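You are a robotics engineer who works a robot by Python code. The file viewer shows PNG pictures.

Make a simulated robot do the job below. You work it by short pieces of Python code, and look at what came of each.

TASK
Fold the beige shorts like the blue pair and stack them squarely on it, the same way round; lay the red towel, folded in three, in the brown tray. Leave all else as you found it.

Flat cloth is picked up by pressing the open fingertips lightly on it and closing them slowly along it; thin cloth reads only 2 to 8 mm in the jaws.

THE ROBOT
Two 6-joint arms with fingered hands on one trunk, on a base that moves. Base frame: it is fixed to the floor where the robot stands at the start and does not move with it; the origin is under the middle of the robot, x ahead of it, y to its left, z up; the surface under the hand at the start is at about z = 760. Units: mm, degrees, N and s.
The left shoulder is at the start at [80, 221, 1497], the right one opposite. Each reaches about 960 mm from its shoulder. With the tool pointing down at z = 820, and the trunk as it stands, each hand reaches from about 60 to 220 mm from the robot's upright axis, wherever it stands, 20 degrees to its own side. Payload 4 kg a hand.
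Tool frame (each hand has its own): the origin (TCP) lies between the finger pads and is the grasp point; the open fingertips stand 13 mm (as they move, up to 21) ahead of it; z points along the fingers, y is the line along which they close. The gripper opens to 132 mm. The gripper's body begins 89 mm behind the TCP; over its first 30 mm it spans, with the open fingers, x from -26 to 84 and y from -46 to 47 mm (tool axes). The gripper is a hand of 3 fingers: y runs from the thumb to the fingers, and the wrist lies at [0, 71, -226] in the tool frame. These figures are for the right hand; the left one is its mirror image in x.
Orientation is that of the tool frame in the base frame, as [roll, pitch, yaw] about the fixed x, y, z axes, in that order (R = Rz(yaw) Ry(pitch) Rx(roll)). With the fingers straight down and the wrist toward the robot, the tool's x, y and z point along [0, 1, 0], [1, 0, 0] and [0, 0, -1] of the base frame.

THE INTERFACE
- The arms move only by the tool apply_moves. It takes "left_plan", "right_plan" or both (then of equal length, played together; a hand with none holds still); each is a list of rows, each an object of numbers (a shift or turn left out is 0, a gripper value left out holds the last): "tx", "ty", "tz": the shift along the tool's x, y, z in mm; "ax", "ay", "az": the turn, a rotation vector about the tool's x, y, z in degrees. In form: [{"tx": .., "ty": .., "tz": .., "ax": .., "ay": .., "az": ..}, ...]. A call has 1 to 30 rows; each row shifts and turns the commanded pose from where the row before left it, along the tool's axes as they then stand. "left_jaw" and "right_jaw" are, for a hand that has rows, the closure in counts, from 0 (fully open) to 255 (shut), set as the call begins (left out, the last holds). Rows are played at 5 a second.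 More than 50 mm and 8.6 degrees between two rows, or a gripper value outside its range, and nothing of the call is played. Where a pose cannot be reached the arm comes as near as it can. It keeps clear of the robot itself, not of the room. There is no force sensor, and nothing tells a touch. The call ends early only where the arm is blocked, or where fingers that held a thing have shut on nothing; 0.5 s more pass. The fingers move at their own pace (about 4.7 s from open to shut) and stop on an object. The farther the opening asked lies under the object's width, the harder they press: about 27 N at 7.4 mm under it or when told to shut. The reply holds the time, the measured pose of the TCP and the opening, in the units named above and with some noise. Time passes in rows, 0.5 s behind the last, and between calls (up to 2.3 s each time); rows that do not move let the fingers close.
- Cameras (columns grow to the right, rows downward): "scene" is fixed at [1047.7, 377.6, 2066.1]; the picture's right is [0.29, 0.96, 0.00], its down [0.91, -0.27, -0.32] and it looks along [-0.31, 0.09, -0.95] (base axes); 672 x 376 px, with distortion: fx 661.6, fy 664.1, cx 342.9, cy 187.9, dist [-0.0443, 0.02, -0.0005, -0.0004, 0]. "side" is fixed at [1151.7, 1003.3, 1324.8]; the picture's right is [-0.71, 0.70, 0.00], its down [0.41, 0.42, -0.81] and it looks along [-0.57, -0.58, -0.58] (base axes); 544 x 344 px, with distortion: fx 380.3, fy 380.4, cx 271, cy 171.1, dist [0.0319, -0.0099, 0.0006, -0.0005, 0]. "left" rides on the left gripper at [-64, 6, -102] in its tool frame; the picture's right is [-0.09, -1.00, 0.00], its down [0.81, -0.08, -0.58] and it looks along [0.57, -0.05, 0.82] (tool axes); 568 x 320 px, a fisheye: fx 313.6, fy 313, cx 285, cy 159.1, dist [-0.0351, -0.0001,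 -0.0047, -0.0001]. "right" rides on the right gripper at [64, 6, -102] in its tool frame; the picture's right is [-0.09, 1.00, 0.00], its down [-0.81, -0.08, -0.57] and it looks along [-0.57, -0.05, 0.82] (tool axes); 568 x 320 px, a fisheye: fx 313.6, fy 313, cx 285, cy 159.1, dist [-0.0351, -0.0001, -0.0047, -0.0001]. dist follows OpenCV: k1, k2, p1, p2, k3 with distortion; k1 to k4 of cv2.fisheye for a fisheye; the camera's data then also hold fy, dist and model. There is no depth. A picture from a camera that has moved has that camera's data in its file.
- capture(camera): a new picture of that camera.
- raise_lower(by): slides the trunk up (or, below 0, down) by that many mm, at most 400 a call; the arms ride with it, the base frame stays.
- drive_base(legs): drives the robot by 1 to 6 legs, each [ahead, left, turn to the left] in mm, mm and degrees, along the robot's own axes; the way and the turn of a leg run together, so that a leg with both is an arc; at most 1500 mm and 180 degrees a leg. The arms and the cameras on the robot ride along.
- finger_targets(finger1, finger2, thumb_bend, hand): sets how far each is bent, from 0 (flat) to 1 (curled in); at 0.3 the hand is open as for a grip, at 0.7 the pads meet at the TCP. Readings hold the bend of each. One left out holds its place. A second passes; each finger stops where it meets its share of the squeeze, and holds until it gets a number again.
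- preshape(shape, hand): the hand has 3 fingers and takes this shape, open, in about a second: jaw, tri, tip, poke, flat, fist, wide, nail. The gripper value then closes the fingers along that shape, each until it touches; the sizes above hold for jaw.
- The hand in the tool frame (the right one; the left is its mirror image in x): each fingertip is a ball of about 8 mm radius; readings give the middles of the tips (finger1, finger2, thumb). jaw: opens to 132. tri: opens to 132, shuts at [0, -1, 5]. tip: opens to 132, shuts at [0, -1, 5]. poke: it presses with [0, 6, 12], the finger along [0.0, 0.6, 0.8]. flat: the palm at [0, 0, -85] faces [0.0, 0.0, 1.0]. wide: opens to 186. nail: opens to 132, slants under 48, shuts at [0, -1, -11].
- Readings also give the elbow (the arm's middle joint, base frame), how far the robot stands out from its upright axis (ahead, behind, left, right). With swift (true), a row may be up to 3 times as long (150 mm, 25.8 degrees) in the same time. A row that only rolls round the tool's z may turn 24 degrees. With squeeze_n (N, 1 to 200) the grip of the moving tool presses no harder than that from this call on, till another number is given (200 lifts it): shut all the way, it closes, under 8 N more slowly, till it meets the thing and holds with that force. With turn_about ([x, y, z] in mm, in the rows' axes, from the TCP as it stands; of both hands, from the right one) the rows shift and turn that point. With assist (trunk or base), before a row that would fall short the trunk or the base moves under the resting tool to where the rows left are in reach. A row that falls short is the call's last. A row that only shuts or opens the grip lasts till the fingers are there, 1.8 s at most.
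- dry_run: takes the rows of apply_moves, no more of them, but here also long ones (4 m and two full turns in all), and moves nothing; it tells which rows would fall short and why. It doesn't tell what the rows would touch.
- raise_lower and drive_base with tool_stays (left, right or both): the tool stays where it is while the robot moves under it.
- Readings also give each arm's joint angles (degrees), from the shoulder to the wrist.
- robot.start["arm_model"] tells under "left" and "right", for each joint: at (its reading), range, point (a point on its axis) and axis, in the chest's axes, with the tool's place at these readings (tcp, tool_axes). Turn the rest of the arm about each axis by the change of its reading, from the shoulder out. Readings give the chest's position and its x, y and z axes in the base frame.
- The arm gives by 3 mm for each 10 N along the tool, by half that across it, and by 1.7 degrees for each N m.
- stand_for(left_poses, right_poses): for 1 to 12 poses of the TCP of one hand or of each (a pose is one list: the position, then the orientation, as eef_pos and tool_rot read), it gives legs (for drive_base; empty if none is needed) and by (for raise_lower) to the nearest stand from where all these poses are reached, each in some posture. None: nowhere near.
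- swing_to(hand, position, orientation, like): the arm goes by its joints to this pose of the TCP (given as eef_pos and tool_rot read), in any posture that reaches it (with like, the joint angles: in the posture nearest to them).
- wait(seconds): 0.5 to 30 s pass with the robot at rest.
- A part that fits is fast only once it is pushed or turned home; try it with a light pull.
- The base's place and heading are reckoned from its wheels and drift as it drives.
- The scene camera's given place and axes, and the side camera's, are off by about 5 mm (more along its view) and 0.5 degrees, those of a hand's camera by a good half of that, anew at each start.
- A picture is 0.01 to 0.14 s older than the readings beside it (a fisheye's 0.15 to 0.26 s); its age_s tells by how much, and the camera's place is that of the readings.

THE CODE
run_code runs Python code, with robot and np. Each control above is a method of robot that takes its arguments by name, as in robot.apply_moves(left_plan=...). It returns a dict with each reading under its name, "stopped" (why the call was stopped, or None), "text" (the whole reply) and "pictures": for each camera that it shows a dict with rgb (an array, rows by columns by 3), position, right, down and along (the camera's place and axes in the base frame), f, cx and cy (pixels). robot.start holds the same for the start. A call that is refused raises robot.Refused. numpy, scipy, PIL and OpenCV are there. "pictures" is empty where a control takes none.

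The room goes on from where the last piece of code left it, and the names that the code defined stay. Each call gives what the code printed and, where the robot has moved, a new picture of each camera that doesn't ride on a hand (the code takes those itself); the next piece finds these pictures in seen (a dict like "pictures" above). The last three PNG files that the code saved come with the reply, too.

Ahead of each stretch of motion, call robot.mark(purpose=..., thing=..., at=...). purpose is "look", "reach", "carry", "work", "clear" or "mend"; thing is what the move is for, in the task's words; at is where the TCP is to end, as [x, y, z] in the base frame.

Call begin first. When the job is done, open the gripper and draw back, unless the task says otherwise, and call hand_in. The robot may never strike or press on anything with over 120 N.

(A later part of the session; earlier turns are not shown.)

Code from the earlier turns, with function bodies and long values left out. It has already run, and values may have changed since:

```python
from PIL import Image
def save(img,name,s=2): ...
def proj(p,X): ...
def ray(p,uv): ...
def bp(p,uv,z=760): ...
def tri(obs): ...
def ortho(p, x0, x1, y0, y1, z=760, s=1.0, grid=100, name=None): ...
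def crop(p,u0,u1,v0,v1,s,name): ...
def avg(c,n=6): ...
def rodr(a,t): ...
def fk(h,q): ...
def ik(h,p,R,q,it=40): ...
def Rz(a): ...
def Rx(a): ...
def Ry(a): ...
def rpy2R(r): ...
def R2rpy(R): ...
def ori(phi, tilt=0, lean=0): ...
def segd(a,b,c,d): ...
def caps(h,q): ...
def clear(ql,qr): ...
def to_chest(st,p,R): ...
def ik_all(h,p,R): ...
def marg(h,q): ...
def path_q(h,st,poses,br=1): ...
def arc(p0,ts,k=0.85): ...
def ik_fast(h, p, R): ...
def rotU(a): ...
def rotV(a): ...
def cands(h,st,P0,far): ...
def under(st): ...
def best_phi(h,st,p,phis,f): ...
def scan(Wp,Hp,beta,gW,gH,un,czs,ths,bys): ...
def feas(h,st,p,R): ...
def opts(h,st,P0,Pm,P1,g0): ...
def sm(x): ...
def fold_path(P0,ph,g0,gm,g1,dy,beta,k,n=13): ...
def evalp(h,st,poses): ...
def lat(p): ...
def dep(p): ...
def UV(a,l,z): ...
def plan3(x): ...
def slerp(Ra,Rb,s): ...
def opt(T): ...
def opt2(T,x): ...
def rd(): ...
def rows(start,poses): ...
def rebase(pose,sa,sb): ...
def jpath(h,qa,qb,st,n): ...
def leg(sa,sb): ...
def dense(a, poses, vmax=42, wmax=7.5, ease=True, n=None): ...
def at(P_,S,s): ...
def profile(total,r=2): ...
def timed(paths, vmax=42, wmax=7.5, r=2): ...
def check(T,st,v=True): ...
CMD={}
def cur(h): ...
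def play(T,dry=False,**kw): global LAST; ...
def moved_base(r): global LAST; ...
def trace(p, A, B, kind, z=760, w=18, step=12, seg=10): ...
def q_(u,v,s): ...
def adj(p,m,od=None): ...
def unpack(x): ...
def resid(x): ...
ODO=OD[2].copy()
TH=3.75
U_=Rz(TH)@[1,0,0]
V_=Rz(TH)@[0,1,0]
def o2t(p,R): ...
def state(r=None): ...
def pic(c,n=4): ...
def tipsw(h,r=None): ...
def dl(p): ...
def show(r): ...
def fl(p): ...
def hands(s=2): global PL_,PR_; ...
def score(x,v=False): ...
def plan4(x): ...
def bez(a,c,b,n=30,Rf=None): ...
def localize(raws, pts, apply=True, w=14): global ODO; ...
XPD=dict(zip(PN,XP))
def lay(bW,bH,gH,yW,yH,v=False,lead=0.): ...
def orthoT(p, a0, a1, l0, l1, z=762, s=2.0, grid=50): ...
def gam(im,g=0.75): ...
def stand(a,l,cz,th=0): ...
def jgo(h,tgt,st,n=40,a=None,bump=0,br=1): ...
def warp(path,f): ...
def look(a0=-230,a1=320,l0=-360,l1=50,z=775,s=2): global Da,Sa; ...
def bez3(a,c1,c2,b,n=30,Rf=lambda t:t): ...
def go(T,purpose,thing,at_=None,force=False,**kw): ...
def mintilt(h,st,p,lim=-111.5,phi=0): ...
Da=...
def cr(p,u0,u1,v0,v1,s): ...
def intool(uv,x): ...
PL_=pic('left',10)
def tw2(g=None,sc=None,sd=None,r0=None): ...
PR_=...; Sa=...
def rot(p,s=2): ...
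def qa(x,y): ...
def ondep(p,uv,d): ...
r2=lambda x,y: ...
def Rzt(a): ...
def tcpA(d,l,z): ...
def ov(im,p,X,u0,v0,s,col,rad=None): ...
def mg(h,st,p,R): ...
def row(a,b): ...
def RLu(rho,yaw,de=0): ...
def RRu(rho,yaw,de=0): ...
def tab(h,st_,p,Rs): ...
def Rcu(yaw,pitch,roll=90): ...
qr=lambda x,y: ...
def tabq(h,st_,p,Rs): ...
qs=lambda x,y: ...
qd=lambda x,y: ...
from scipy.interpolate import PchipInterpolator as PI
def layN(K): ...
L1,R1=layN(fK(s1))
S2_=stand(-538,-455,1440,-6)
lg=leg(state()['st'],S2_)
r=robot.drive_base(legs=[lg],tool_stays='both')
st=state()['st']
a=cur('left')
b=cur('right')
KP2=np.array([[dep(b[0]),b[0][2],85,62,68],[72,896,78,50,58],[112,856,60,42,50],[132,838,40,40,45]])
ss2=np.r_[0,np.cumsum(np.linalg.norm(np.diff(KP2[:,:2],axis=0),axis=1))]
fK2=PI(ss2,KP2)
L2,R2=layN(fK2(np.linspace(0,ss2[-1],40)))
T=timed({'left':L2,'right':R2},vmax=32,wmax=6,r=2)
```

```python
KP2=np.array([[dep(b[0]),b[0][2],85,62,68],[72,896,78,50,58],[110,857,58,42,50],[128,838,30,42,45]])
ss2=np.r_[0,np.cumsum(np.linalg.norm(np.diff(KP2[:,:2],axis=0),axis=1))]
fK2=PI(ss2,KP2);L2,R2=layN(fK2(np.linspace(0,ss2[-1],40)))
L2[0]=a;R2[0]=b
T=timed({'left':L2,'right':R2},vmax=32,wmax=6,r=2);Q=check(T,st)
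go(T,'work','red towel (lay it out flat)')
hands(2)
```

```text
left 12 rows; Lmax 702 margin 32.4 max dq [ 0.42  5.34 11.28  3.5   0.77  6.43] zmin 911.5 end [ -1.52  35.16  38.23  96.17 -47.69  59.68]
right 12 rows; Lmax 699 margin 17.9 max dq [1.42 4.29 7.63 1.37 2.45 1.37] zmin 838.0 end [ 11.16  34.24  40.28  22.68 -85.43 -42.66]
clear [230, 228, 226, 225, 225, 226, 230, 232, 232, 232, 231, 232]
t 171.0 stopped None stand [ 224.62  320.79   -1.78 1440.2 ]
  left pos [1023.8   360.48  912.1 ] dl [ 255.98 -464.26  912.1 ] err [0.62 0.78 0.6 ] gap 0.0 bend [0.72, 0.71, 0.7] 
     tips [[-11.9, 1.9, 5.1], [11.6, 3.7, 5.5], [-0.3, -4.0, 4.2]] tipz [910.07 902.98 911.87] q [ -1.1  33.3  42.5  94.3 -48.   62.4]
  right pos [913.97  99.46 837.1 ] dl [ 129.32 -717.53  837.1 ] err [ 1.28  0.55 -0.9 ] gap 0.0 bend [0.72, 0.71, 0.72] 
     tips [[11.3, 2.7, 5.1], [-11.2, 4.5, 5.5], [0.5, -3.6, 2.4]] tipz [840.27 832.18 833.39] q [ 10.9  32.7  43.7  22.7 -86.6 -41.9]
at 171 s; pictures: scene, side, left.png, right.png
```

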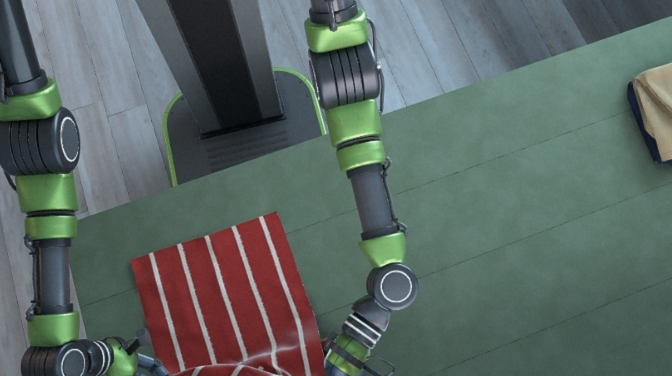

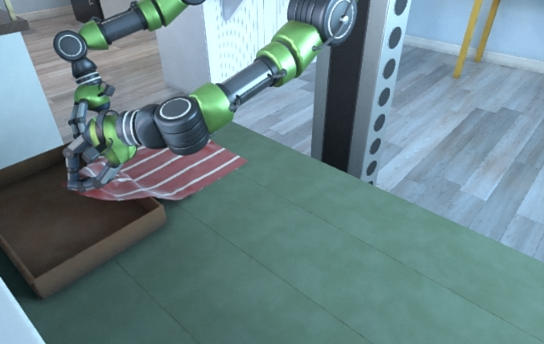

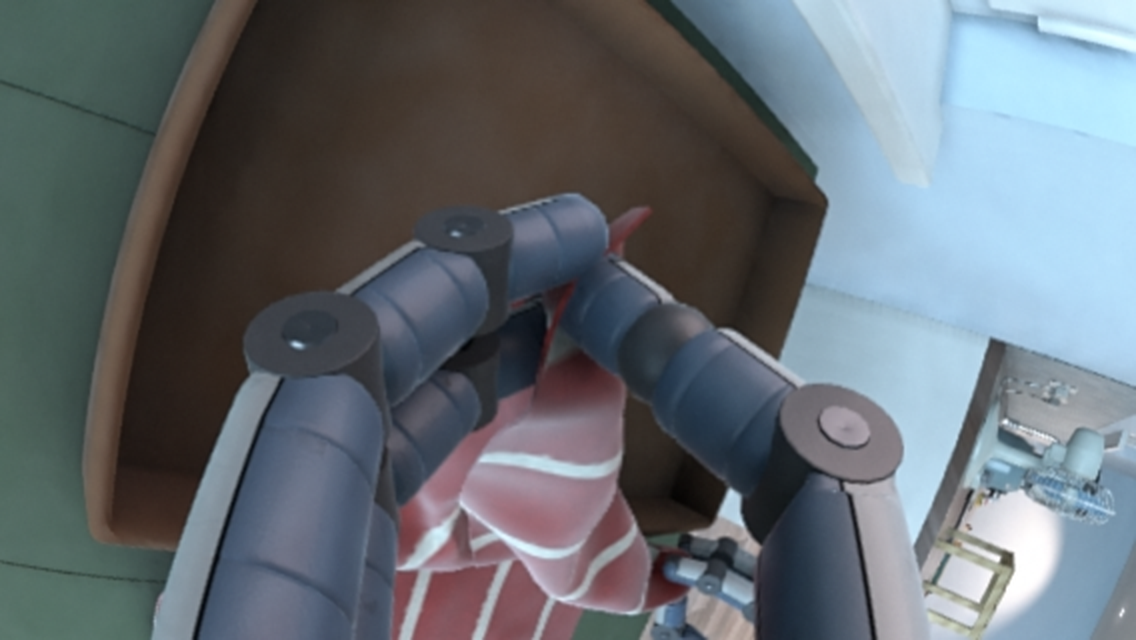

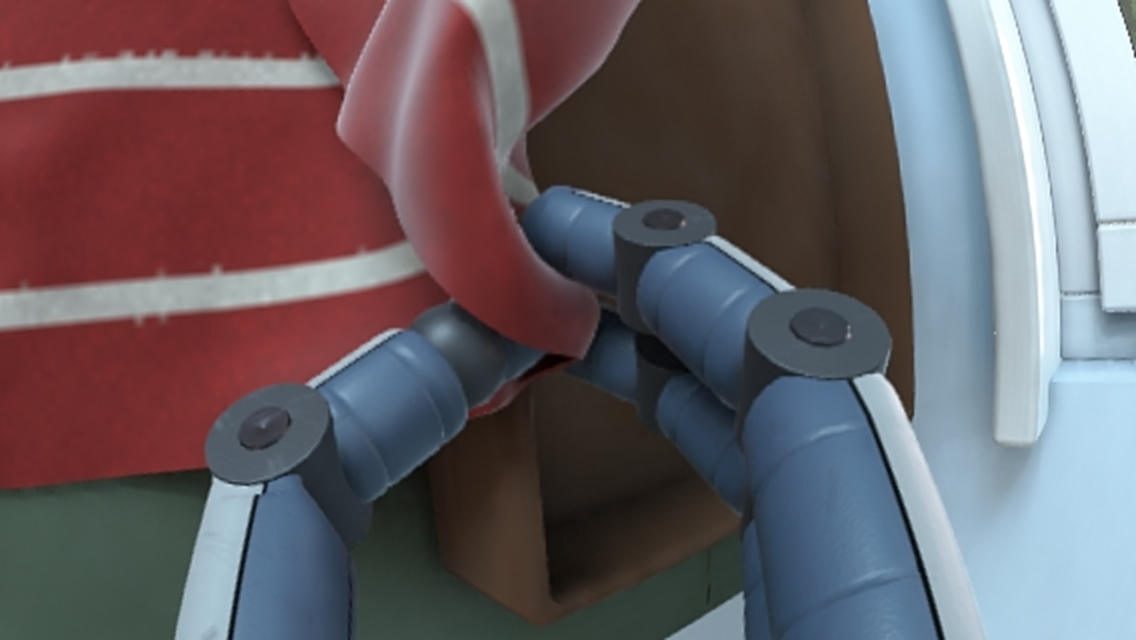

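```python
look(-200,160,-800,-390,764,2.2)
im=orthoT(Sa,-200,160,-800,-390,764,2).astype(float)
red=(im[...,0]-im[...,1])
for d in (-140,-80,-40,0,40):
    i=int((160-d)*2);rw=red[i-5:i+5].mean(0);idx=np.where(rw>15)[0];print(d,-390-idx[0]/2,-390-idx[-1]/2)
for l in (-450,-500,-560,-620,-680,-730):
    j=int((-390-l)*2);cl=red[:,j-5:j+5].mean(1);idx=np.where(cl>15)[0];print(l,160-idx[-1]/2)
```

```text
-140 -438.0 -751.0
-80 -437.0 -751.0
-40 -437.5 -752.0
0 -438.5 -752.0
40 -438.0 -752.0
-450 -153.0
-500 -153.5
-560 -153.5
-620 -155.5
-680 -158.0
-730 -158.0
at 171 s; pictures: o1.png
```

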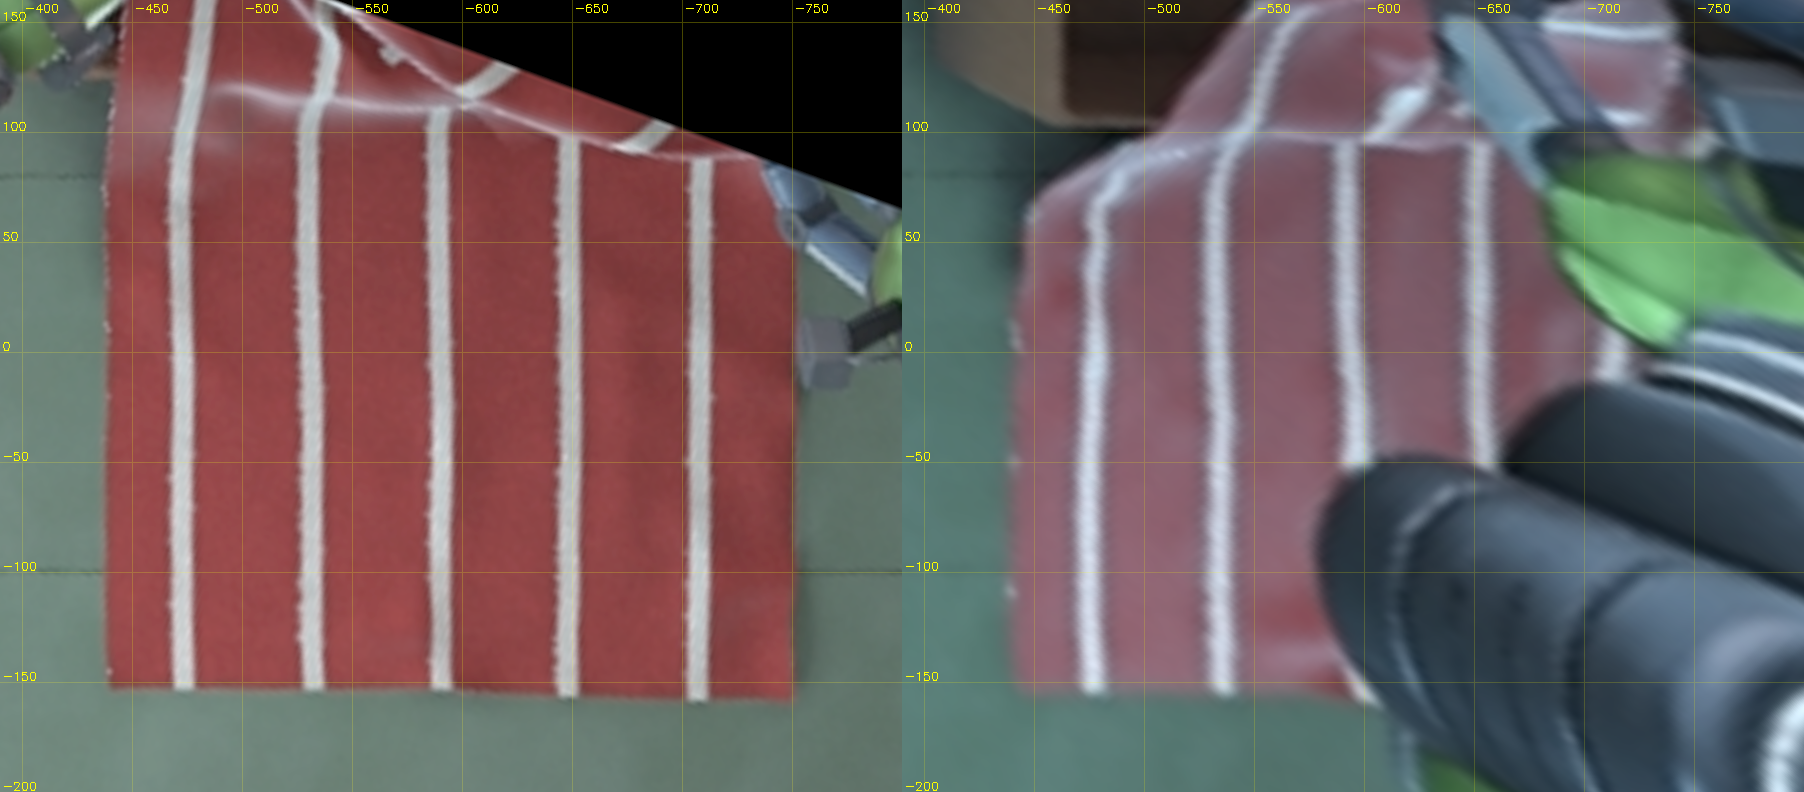

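```python
a=cur('left');b=cur('right')
RV=ori(TH,2)
hvL=(UV(1,-463,790),RV);hvR=(UV(0,-727,790),RV)
b1=(b[0]-V_*42-U_*14+[0,0,14],b[1])
a1=(a[0]+V_*25-U_*10+[0,0,22],a[1])
n=40
JL=jgo('left',hvL,st,n=n,a=a1,bump=25); JR=jgo('right',hvR,st,n=n,a=b1,bump=8)
T2=timed({'left':JL,'right':JR},vmax=36,wmax=8.2,r=2)
mix=lambda p,q,t:(p[0]+(q[0]-p[0])*t,p[1])
T={'left':[a,a,mix(a,a1,.1),mix(a,a1,.35),mix(a,a1,.7),a1]+T2['left'],'right':[b,b,mix(b,b1,.1),mix(b,b1,.35),mix(b,b1,.7),b1]+T2['right']}
Q=check(T,st)
def low(p): return min((p[0]+p[1]@np.array(v))[2] for v in ([12,34,5],[-12,34,5],[0,-34,4],[0,-55,-49],[0,55,-49]))-9
print(np.array([np.r_[dl(p[0]),low(p),dl(q[0]),low(q)] for p,q in zip(T['left'],T['right'])]).round())
play(T,dry=True)
```

```text
left 24 rows; Lmax 702 margin 5.6 max dq [1.3  1.8  4.44 5.1  4.13 3.79] zmin 790.0 end [ -18.27   32.49   41.83   15.37 -109.41   24.31]
right 24 rows; Lmax 699 margin 1.8 max dq [1.58 0.44 1.63 1.71 1.7  2.71] zmin 790.0 end [  -0.53   31.48   43.64   -3.38 -113.19   -5.23]
clear [232, 232, 238, 253, 276, 295, 288, 275, 256, 238, 221, 206, 190, 175, 161, 150, 141, 124, 105, 90, 79, 71, 69, 68]
[[ 255. -465.  912.  873.  128. -718.  838.  804.]
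 [ 255. -465.  912.  873.  128. -718.  838.  804.]
 [ 254. -462.  914.  876.  127. -722.  839.  805.]
 [ 252. -456.  919.  881.  123. -733.  843.  809.]
 [ 248. -448.  927.  889.  118. -747.  848.  814.]
 [ 245. -440.  934.  895.  114. -760.  852.  818.]
 [ 241. -444.  932.  894.  112. -758.  850.  817.]
 [ 233. -453.  928.  891.  108. -755.  847.  814.]
 [ 220. -465.  921.  885.  102. -750.  842.  810.]
 [ 207. -475.  913.  879.   96. -745.  838.  807.]
 [ 192. -485.  905.  873.   90. -741.  833.  803.]
 [ 177. -492.  896.  866.   83. -737.  828.  800.]
 [ 162. -498.  886.  859.   76. -734.  824.  797.]
 [ 146. -503.  876.  851.   69. -731.  819.  793.]
 [ 130. -505.  866.  843.   62. -729.  815.  790.]
 [ 113. -506.  855.  835.   54. -727.  811.  788.]
 [  96. -505.  844.  826.   47. -726.  807.  785.]
 [  80. -502.  834.  818.   39. -725.  803.  783.]
 [  63. -498.  824.  808.   31. -725.  800.  781.]
 [  47. -491.  814.  798.   23. -725.  797.  779.]
 [  31. -483.  805.  789.   16. -725.  794.  778.]
 [  16. -474.  797.  782.    8. -726.  792.  777.]
 [   6. -467.  792.  778.    3. -727.  791.  776.]
 [   1. -463.  790.  776.   -0. -727.  790.  776.]]
every row is in reach
left fingertips at the last pose, as now bent (base frame): [[772.0, 331.0, 785.0], [773.0, 355.0, 785.0], [766.0, 343.0, 786.0]]
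right fingertips at the last pose, as now bent (base frame): [[786.0, 91.0, 784.0], [788.0, 67.0, 785.0], [780.0, 79.0, 787.0]]
at 171 s; pictures: scene, side
```

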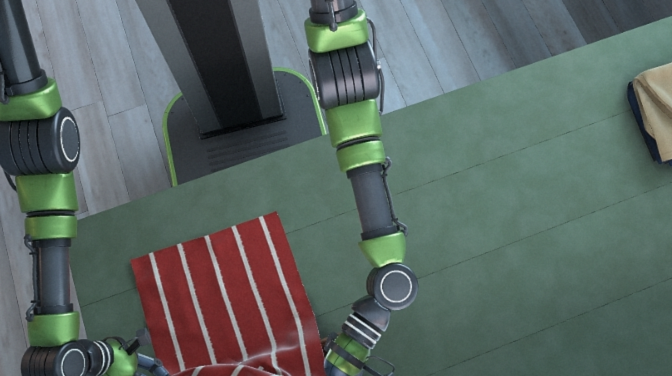

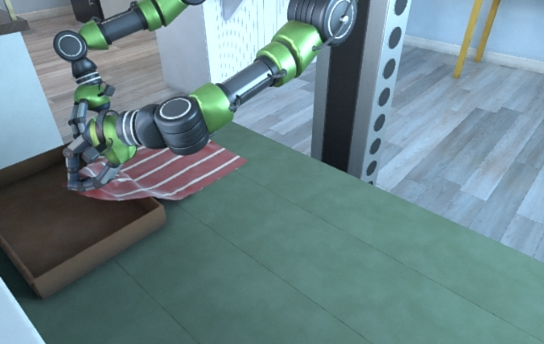

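```python
JL=jgo('left',hvL,st,n=n,a=a1,bump=55); JR=jgo('right',hvR,st,n=n,a=b1,bump=24)
ts=np.linspace(0,1,n+1)
JR=[(p-V_*28*4*t*(1-t),R) for (p,R),t in zip(JR,ts)]
JL=[(p+V_*35*4*t*(1-t),R) for (p,R),t in zip(JL,ts)]
T2=timed({'left':JL,'right':JR},vmax=36,wmax=8.2,r=2)
T={'left':[a,a,mix(a,a1,.1),mix(a,a1,.35),mix(a,a1,.7),a1]+T2['left'],'right':[b,b,mix(b,b1,.1),mix(b,b1,.35),mix(b,b1,.7),b1]+T2['right']}
Q=check(T,st)
if go(T,'reach','red towel (its one-third line)',left_jaw=165,right_jaw=165):
    look(-200,160,-800,-390,764,2.2); hands(2)
```

```text
left 24 rows; Lmax 702 margin 5.4 max dq [2.05 1.8  4.74 5.37 5.03 4.15] zmin 790.0 end [ -18.27   32.49   41.83   15.37 -109.41   24.31]
right 24 rows; Lmax 699 margin 1.8 max dq [1.71 0.44 1.63 1.65 2.22 3.33] zmin 790.0 end [  -0.53   31.48   43.64   -3.38 -113.19   -5.23]
clear [232, 232, 238, 253, 276, 295, 293, 288, 281, 273, 265, 253, 241, 228, 217, 205, 195, 176, 153, 130, 108, 88, 75, 68]
t 177.1 stopped None stand [ 224.62  320.79   -1.78 1440.2 ]
  left pos [769.22 345.95 790.7 ] dl [   1.  -462.1  790.7] err [-0.06  0.9   0.7 ] gap 47.0 bend [0.56, 0.56, 0.56] 
     tips [[-12.0, 31.2, 4.4], [12.2, 30.8, 4.7], [0.1, -31.3, 3.9]] tipz [787.24 787.01 785.82] q [ -18.1   30.7   45.8   15.4 -111.4   25. ]
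  right pos [786.53  81.8  789.8 ] dl [   0.99 -726.82  789.8 ] err [ 0.98  0.24 -0.2 ] gap 47.0 bend [0.56, 0.56, 0.56] 
     tips [[12.2, 32.2, 5.3], [-12.0, 31.2, 5.0], [0.3, -33.4, 4.0]] tipz [785.55 785.86 784.69] q [  -0.9   30.3   46.4   -3.3 -114.5   -4.9]
at 177 s; pictures: scene, side, o1.png, left.png, right.png
```

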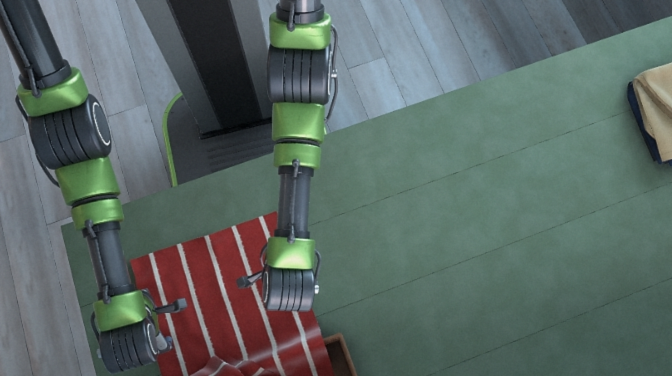

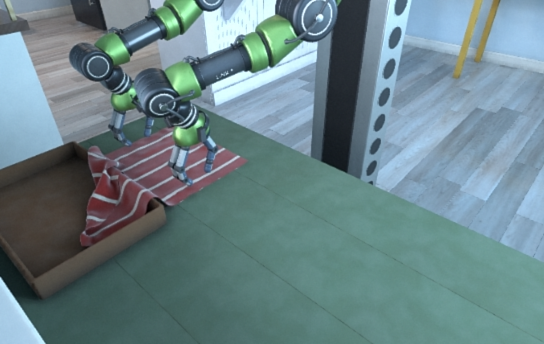

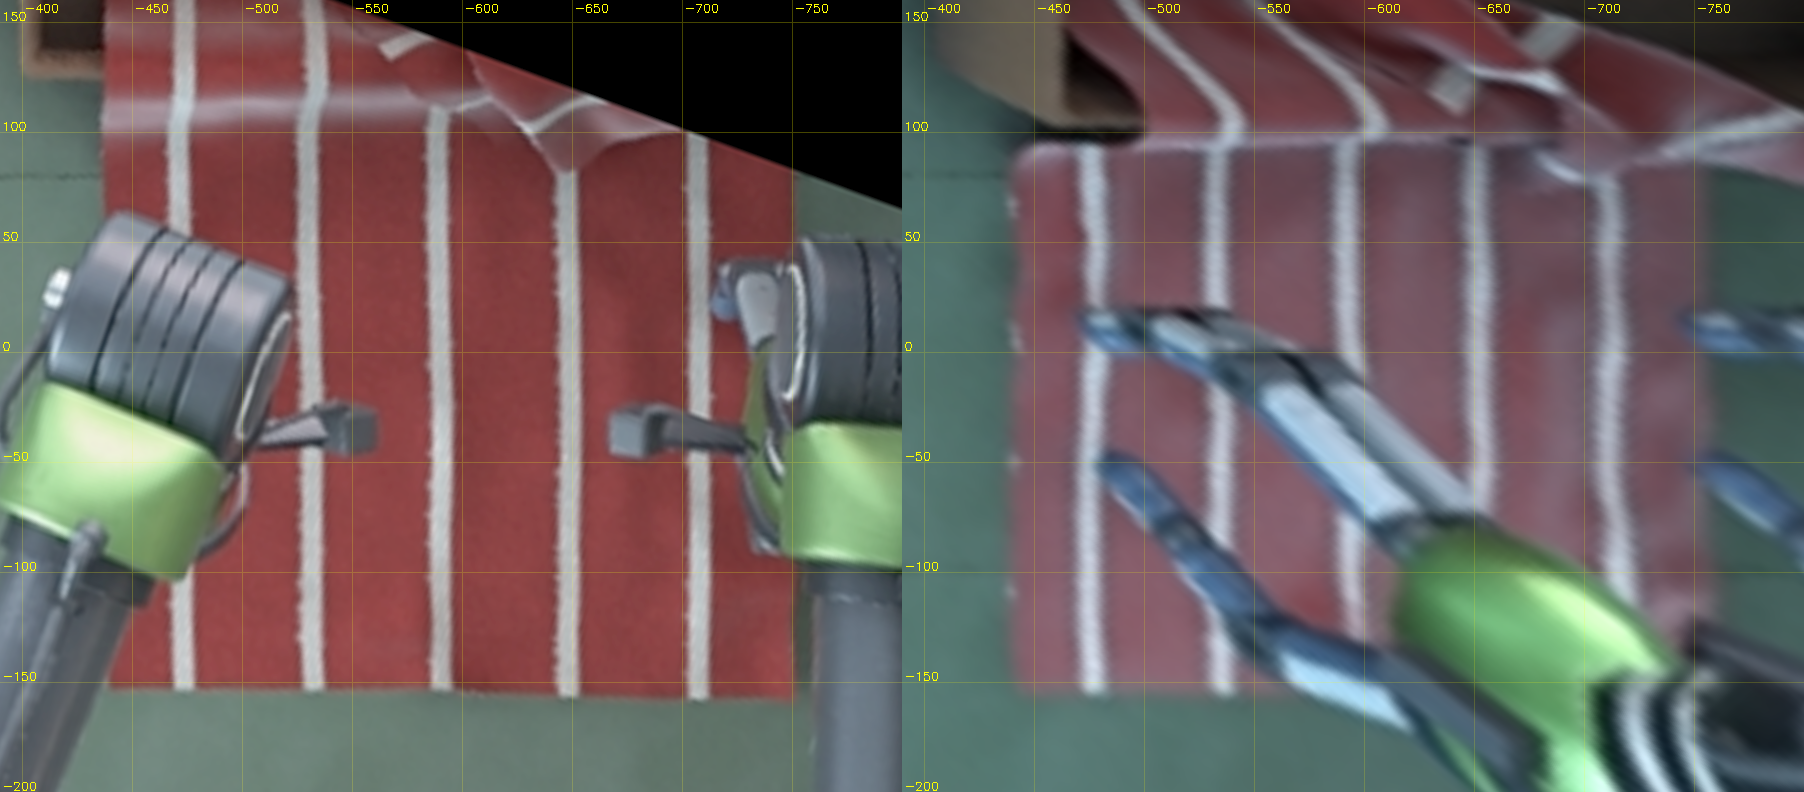

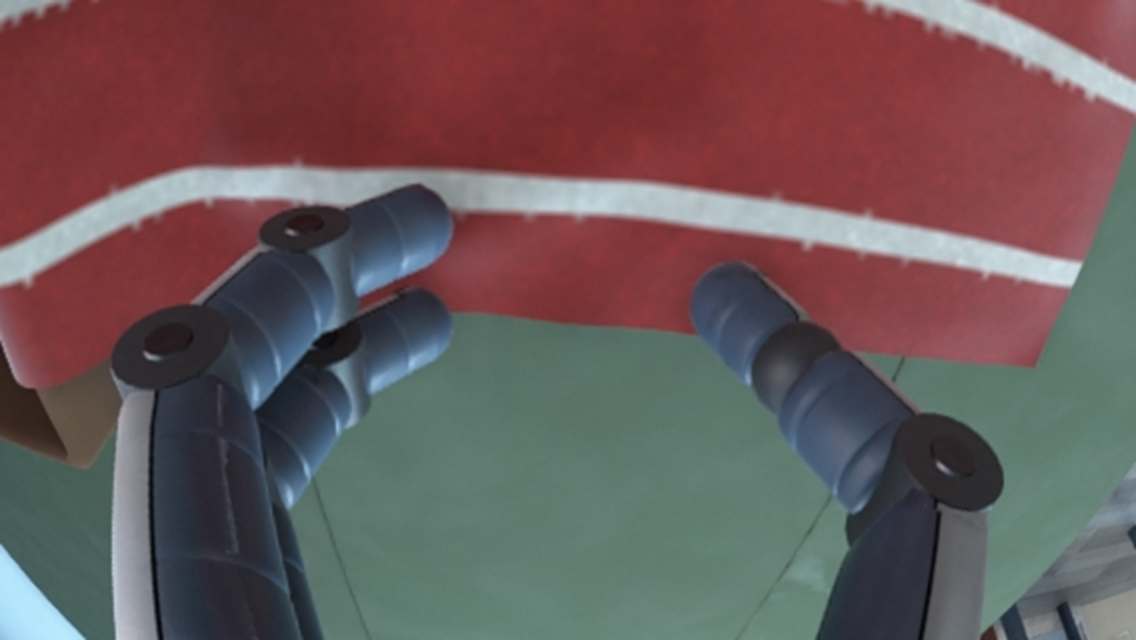

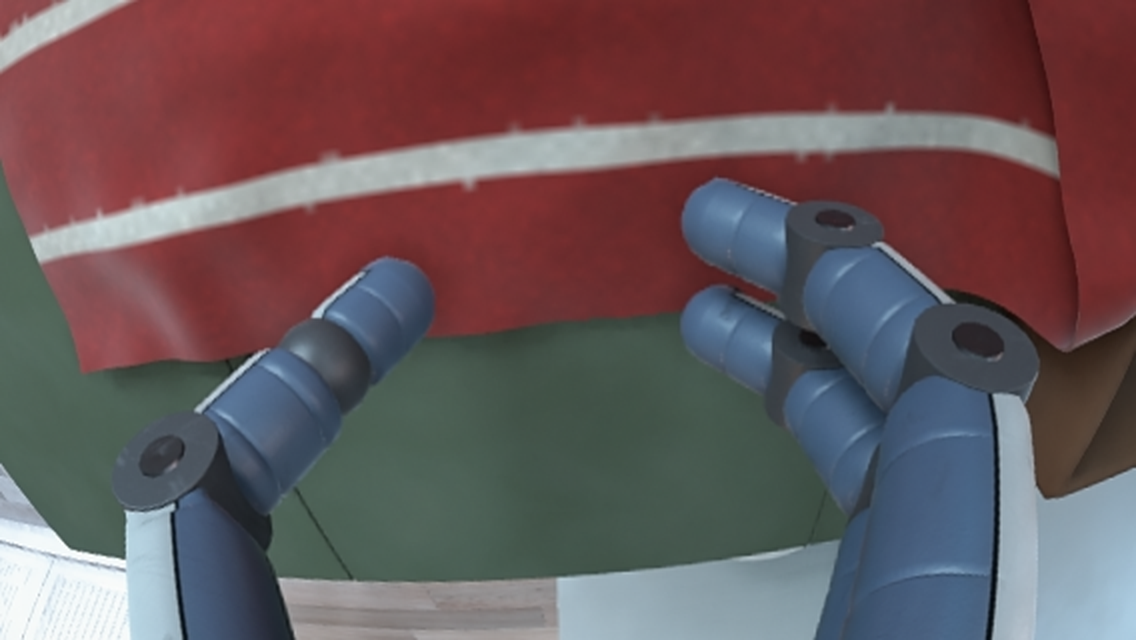

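```python
for z in (764,767):
    print('L corner',dl(bp(PL_,q_(1037,365,2),z)),'stripe end',dl(bp(PL_,q_(1076,275,2),z)),'edge',dl(bp(PL_,q_(560,322,2),z)))
    print('R corner',dl(bp(PR_,q_(82,372,2),z)),'stripe end',dl(bp(PR_,q_(36,250,2),z)),'edge',dl(bp(PR_,q_(560,322,2),z)))
print('tray L',dl(bp(PL_,q_(88,467,2),762)),dl(bp(PL_,q_(88,467,2),811)),'tray R',dl(bp(PR_,q_(1052,497,2),811)),dl(bp(PR_,q_(1052,497,2),762)), dl(XPD['TR']))
Image.fromarray(cr(Da,0,200,120,300,7)).save('a.png')
print(ODO)
```

```text
L corner [-155.38 -436.85  764.  ] stripe end [-151.93 -471.84  764.  ] edge [   2.26 -435.25  764.  ]
R corner [-161.31 -755.29  764.  ] stripe end [-154.15 -709.52  764.  ] edge [  -1.91 -752.32  764.  ]
L corner [-151.63 -438.96  767.  ] stripe end [-148.26 -473.13  767.  ] edge [   2.32 -437.4   767.  ]
R corner [-157.29 -753.1   767.  ] stripe end [-150.3  -708.44  767.  ] edge [  -1.76 -750.2   767.  ]
tray L [ 214.87 -322.97  762.  ] [ 135.79 -399.85  811.  ] tray R [ 138.73 -799.05  811.  ] [ 225.1  -884.92  762.  ] [ 132.84 -402.65  813.82]
[-4.23 -3.74  0.52]
at 177 s; pictures: a.png
```

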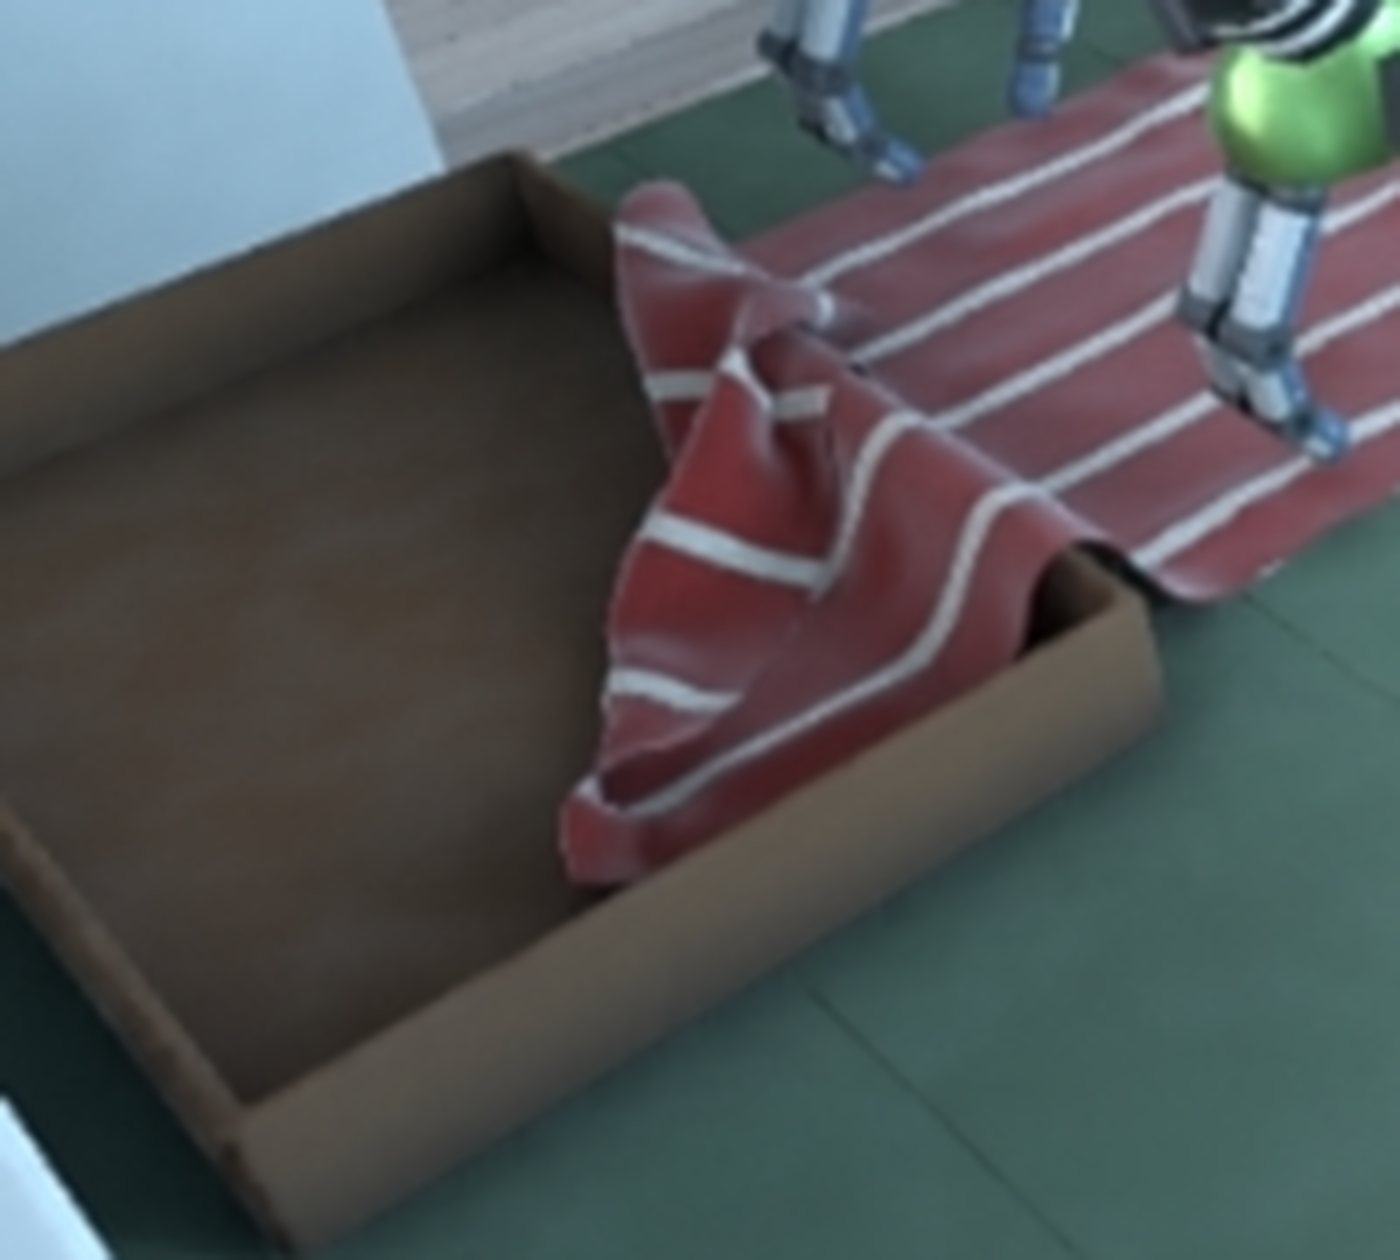

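```python
RV0=ori(TH,0.7)
pL=(UV(1,-463,772),RV0);pR=(UV(-1,-727,772),RV0)
a=cur('left');b=cur('right')
T={'left':[(a[0]+(pL[0]-a[0])*t,RV0) for t in (.45,.8,1)],'right':[(b[0]+(pR[0]-b[0])*t,RV0) for t in (.45,.8,1)]}
if go(T,'reach','red towel (its one-third line)'):
    play({'left':[pL]*9,'right':[pR]*9},left_jaw=255,right_jaw=255)
    hands(2)
```

```text
t 178.3 stopped None stand [ 224.52  320.79   -1.78 1440.4 ]
  left pos [769.92 345.16 774.8 ] dl [   1.65 -462.94  774.8 ] err [0.65 0.1  2.8 ] gap 47.0 bend [0.56, 0.56, 0.56] 
     tips [[-12.0, 31.2, 4.4], [12.2, 30.8, 4.7], [0.1, -31.3, 3.9]] tipz [770.65 770.39 770.63] q [ -17.9   34.9   35.1   15.4 -106.4   23.2]
  right pos [786.23  81.6  774.9 ] dl [   0.68 -727.    774.9 ] err [1.68 0.11 2.9 ] gap 47.5 bend [0.56, 0.56, 0.56] 
     tips [[12.2, 32.2, 5.3], [-12.0, 31.2, 5.0], [0.1, -32.6, 4.4]] tipz [769.84 770.21 770.22] q [  -1.    34.1   36.6   -3.3 -109.9   -4.5]
t 182.9 stopped None stand [ 224.62  320.79   -1.78 1440.3 ]
  left pos [771.13 344.47 775.2 ] dl [   2.81 -463.7   775.2 ] err [ 1.85 -0.59  3.2 ] gap 0.0 bend [0.72, 0.72, 0.69] 
     tips [[-11.4, 3.5, 6.2], [11.5, 2.8, 5.1], [0.5, -9.4, 4.0]] tipz [769.07 770.12 771.07] q [ -17.9   34.7   35.7   15.4 -106.4   23.2]
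  right pos [786.32  82.2  774.2 ] dl [   0.81 -726.41  774.2 ] err [1.77 0.71 2.2 ] gap 0.0 bend [0.73, 0.72, 0.68] 
     tips [[11.8, 0.7, 4.7], [-11.6, 2.5, 4.2], [0.5, -9.9, 3.2]] tipz [769.49 770.06 770.86] q [  -1.    33.9   37.    -3.2 -109.9   -4.5]
at 183 s; pictures: scene, side, left.png, right.png
```

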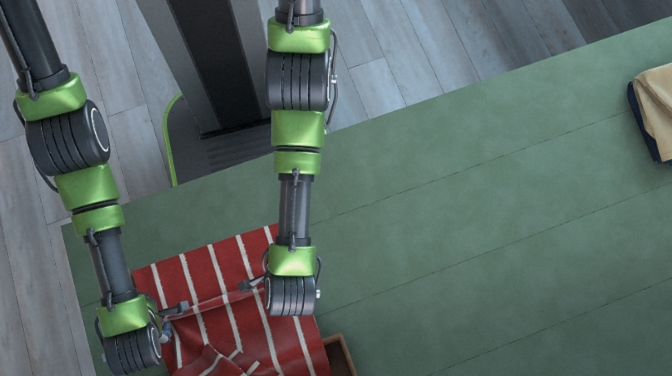

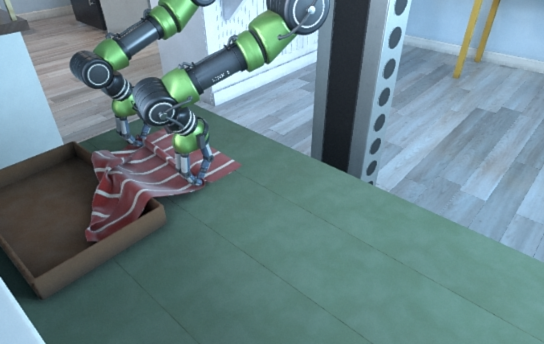

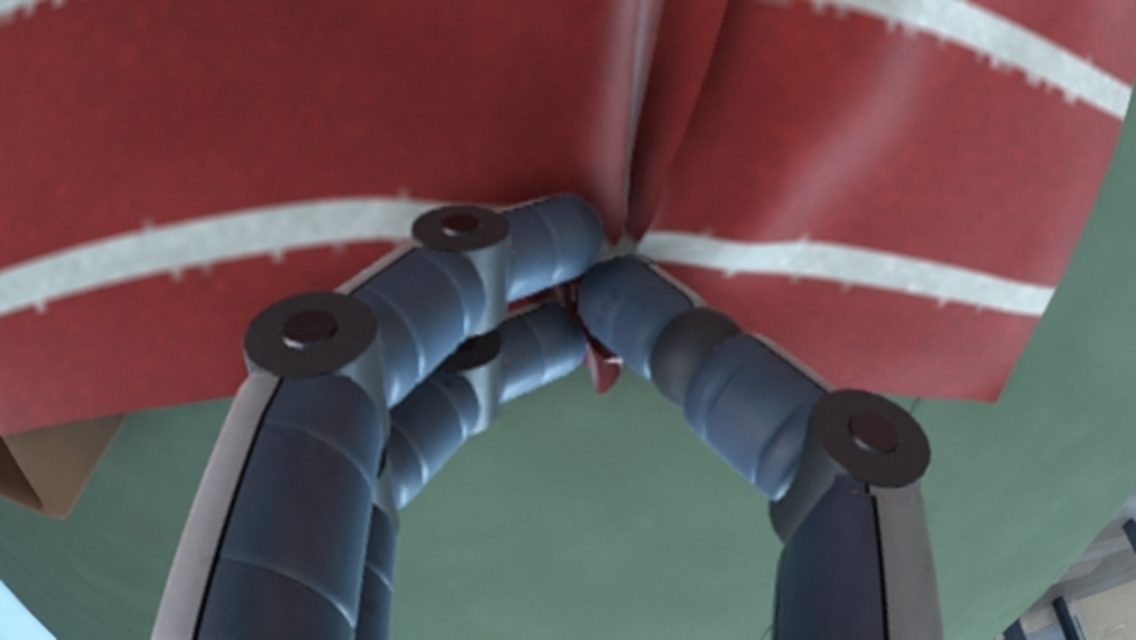

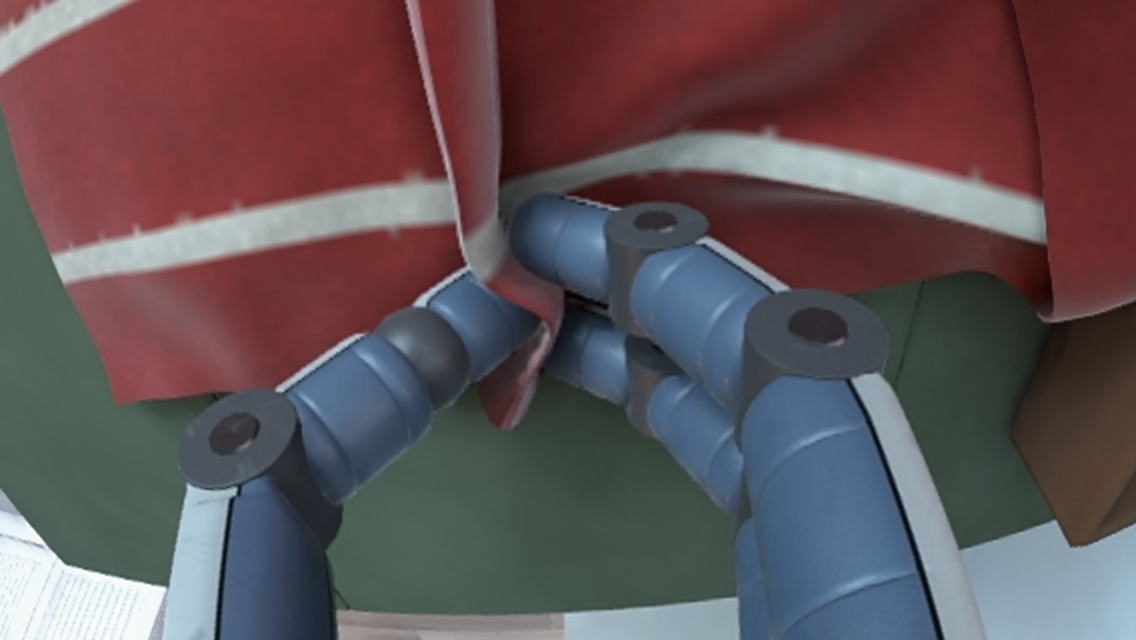

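```python
def pair(d,z,rho,w=265,c=-595,dd=0,le=0):
    return (UV(d+dd,c+w/2,z),ori(TH,rho,-le)),(UV(d-dd,c-w/2,z),ori(TH,rho,le))
for d,z in ((5,800),(12,830),(20,870),(35,930),(50,1000),(65,1070),(75,1145)):
    l_,r_=pair(d,z,0);print(d,z,mintilt('left',st,l_[0]),mintilt('right',st,r_[0]))
KL=np.array([[0,772,0.7],[2,785,2],[6,805,10],[12,830,20],[20,870,32],[35,930,46],[50,1000,59],[65,1070,70],[75,1145,80]])
sl=np.r_[0,np.cumsum(np.hypot(np.linalg.norm(np.diff(KL[:,:2],axis=0),axis=1),np.diff(KL[:,2])*3))];fL=PI(sl,KL)
def mk(K,**kw):
    ps=[pair(*k,**kw) for k in K];return {'left':[p[0] for p in ps],'right':[p[1] for p in ps]}
T=mk(fL(np.linspace(0,sl[3],6)[1:]));check(T,st)
go(T,'work','red towel (lift it by the one-third line)',at_=UV(75,-463,1145))
hands(2)
```

```text
5 800 0.0 13.0
12 830 16.0 20.5
20 870 25.5 28.0
35 930 36.0 37.5
50 1000 47.0 47.0
65 1070 56.5 56.0
75 1145 66.0 65.0
left 5 rows; Lmax 698 margin 4.7 max dq [ 0.75  4.8  10.68  1.63  1.62  1.58] zmin 787.4 end [ -21.13   18.22   72.76    9.46 -108.93   28.31]
right 5 rows; Lmax 696 margin 1.3 max dq [ 0.17  4.93 10.82  0.36  1.58  0.34] zmin 787.4 end [   0.15   16.85   74.79   -2.14 -111.74   -6.11]
clear [69, 69, 69, 69, 69]
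t 184.5 stopped None stand [ 224.52  320.79   -1.78 1440.2 ]
  left pos [780.01 346.45 831.4 ] dl [  11.8  -462.31  831.4 ] err [-0.21  0.18  1.4 ] gap 0.0 bend [0.72, 0.72, 0.69] 
     tips [[-11.4, 3.5, 6.2], [11.5, 2.8, 5.1], [0.5, -9.4, 4.0]] tipz [826.76 827.56 824.44] q [ -21.    17.4   74.8    9.4 -110.    28.6]
  right pos [797.72  82.7  830.5 ] dl [  12.22 -726.65  830.5 ] err [0.16 0.86 0.5 ] gap 0.0 bend [0.73, 0.73, 0.68] 
     tips [[11.8, 0.7, 4.7], [-11.6, 2.5, 4.2], [0.5, -9.9, 3.2]] tipz [826.36 827.37 824.11] q [  -0.2   16.2   76.4   -1.8 -112.4   -5.8]
at 188 s; pictures: scene, side, left.png, right.png
```

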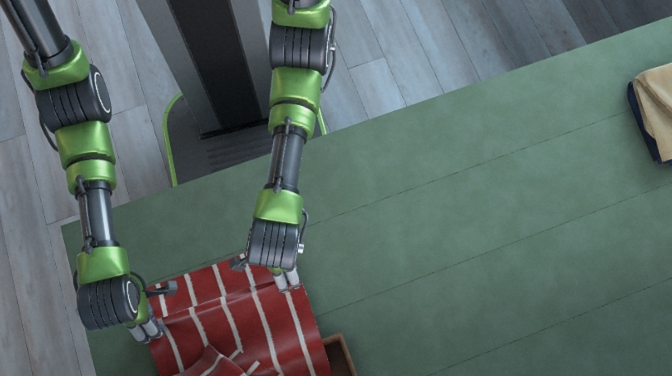

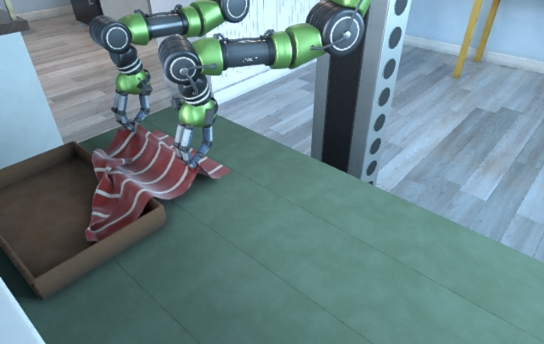

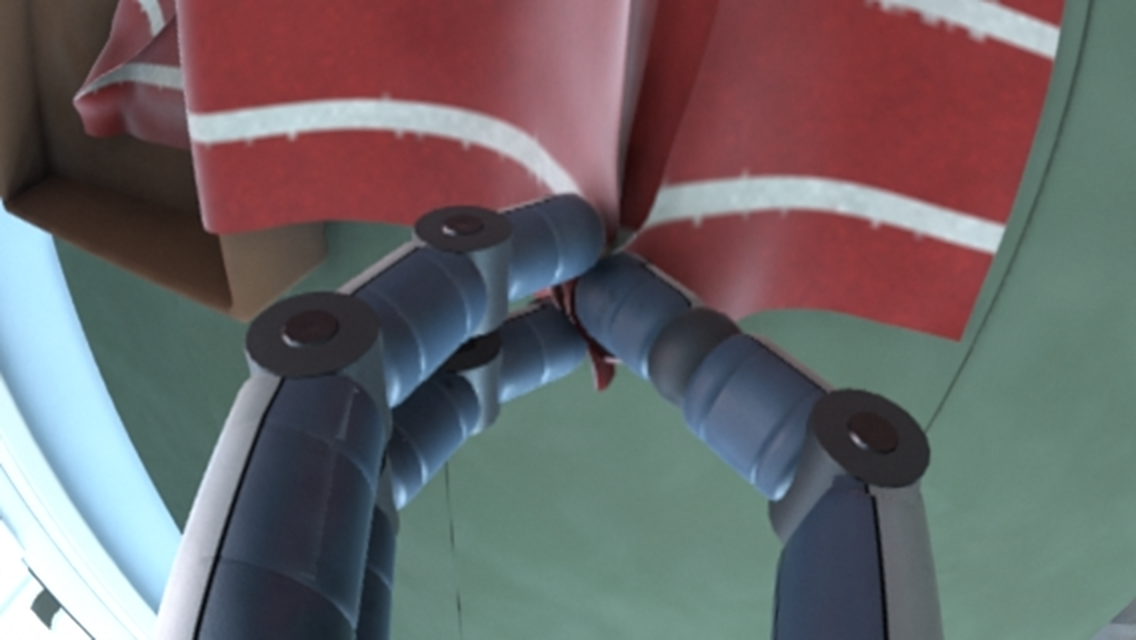

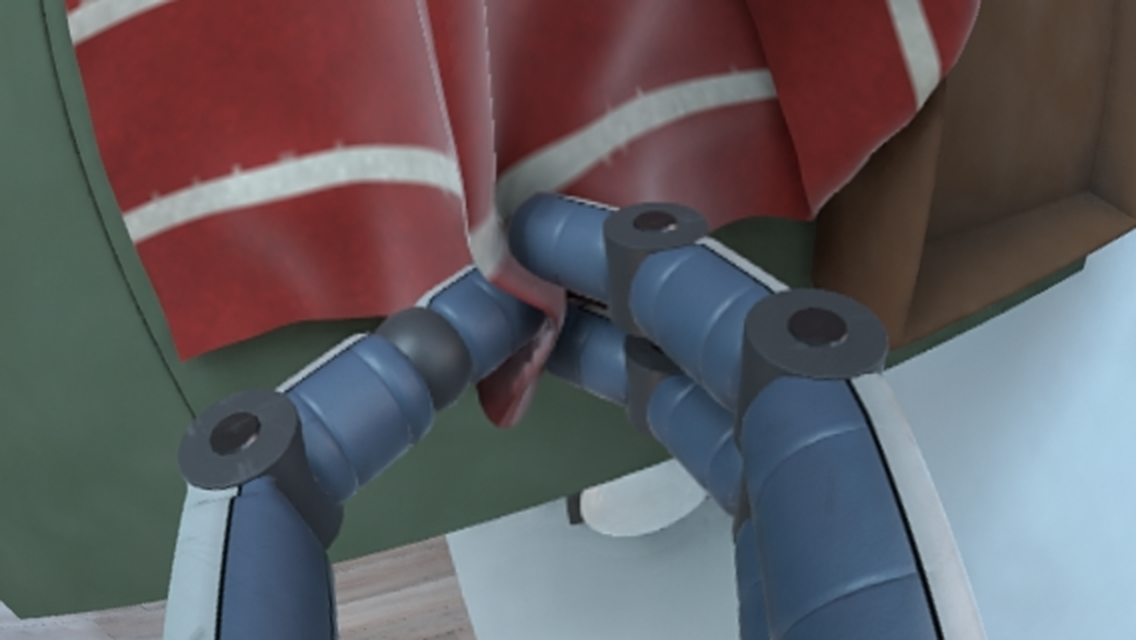

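```python
KL=np.array([[12,830,20],[20,870,31],[35,930,42],[50,1000,53],[65,1070,62],[75,1145,71]])
sl=np.r_[0,np.cumsum(np.linalg.norm(np.diff(KL[:,:2],axis=0),axis=1))];fL=PI(sl,KL)
Tp=mk(fL(np.linspace(0,sl[-1],41)))
T=timed(Tp,vmax=34,wmax=7,r=2);check(T,st)
go(T,'work','red towel (lift it by the one-third line)')
```

```text
left 12 rows; Lmax 613 margin 6.4 max dq [1.22 2.77 7.63 3.21 1.19 1.01] zmin 837.5 end [ -28.71   12.29  119.85  -17.34 -105.21   25.63]
right 12 rows; Lmax 605 margin 3.8 max dq [0.28 3.07 7.94 0.72 1.92 0.21] zmin 837.5 end [   1.92    9.35  124.04    3.87 -102.78   -5.56]
clear [69, 69, 69, 69, 69, 69, 69, 69, 69, 69, 69, 69]
t 191.2 stopped None stand [ 224.52  320.79   -1.78 1440.2 ]
  left pos [ 843.78  350.13 1145.7 ] dl [  75.68 -462.81 1145.7 ] err [ 0.69 -0.26  0.7 ] gap 0.0 bend [0.72, 0.72, 0.69] 
     tips [[-11.4, 3.5, 6.2], [11.5, 2.8, 5.1], [0.0, -8.7, 3.0]] tipz [1146.95 1146.69 1136.5 ] q [ -28.6   12.1  121.1  -17.5 -106.1   25.1]
  right pos [ 861.08   86.88 1145.6 ] dl [  75.72 -726.63 1145.6 ] err [0.66 0.92 0.6 ] gap 0.0 bend [0.73, 0.73, 0.68] 
     tips [[11.8, 0.7, 4.7], [-11.6, 2.5, 4.2], [-0.1, -9.7, 2.4]] tipz [1144.73 1146.6  1135.65] q [   1.4    9.1  125.1    3.7 -103.2   -5.2]
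at 191 s; pictures: scene, side
```

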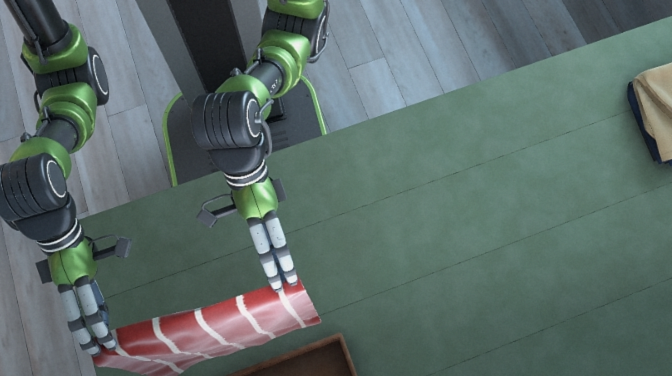

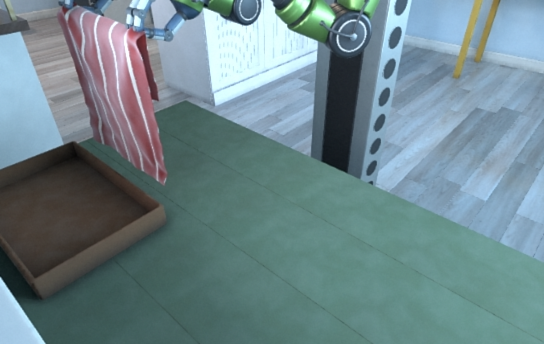

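```python
S7=pic('scene',2);D7=pic('side',3);hands(2)
A_=gam(cr(S7,110,340,216,376,6));B_=cr(D7,70,230,10,202,5)
Image.fromarray(np.hstack([A_,B_])).save('a.png')
```

```text
at 193 s; pictures: left.png, right.png
```

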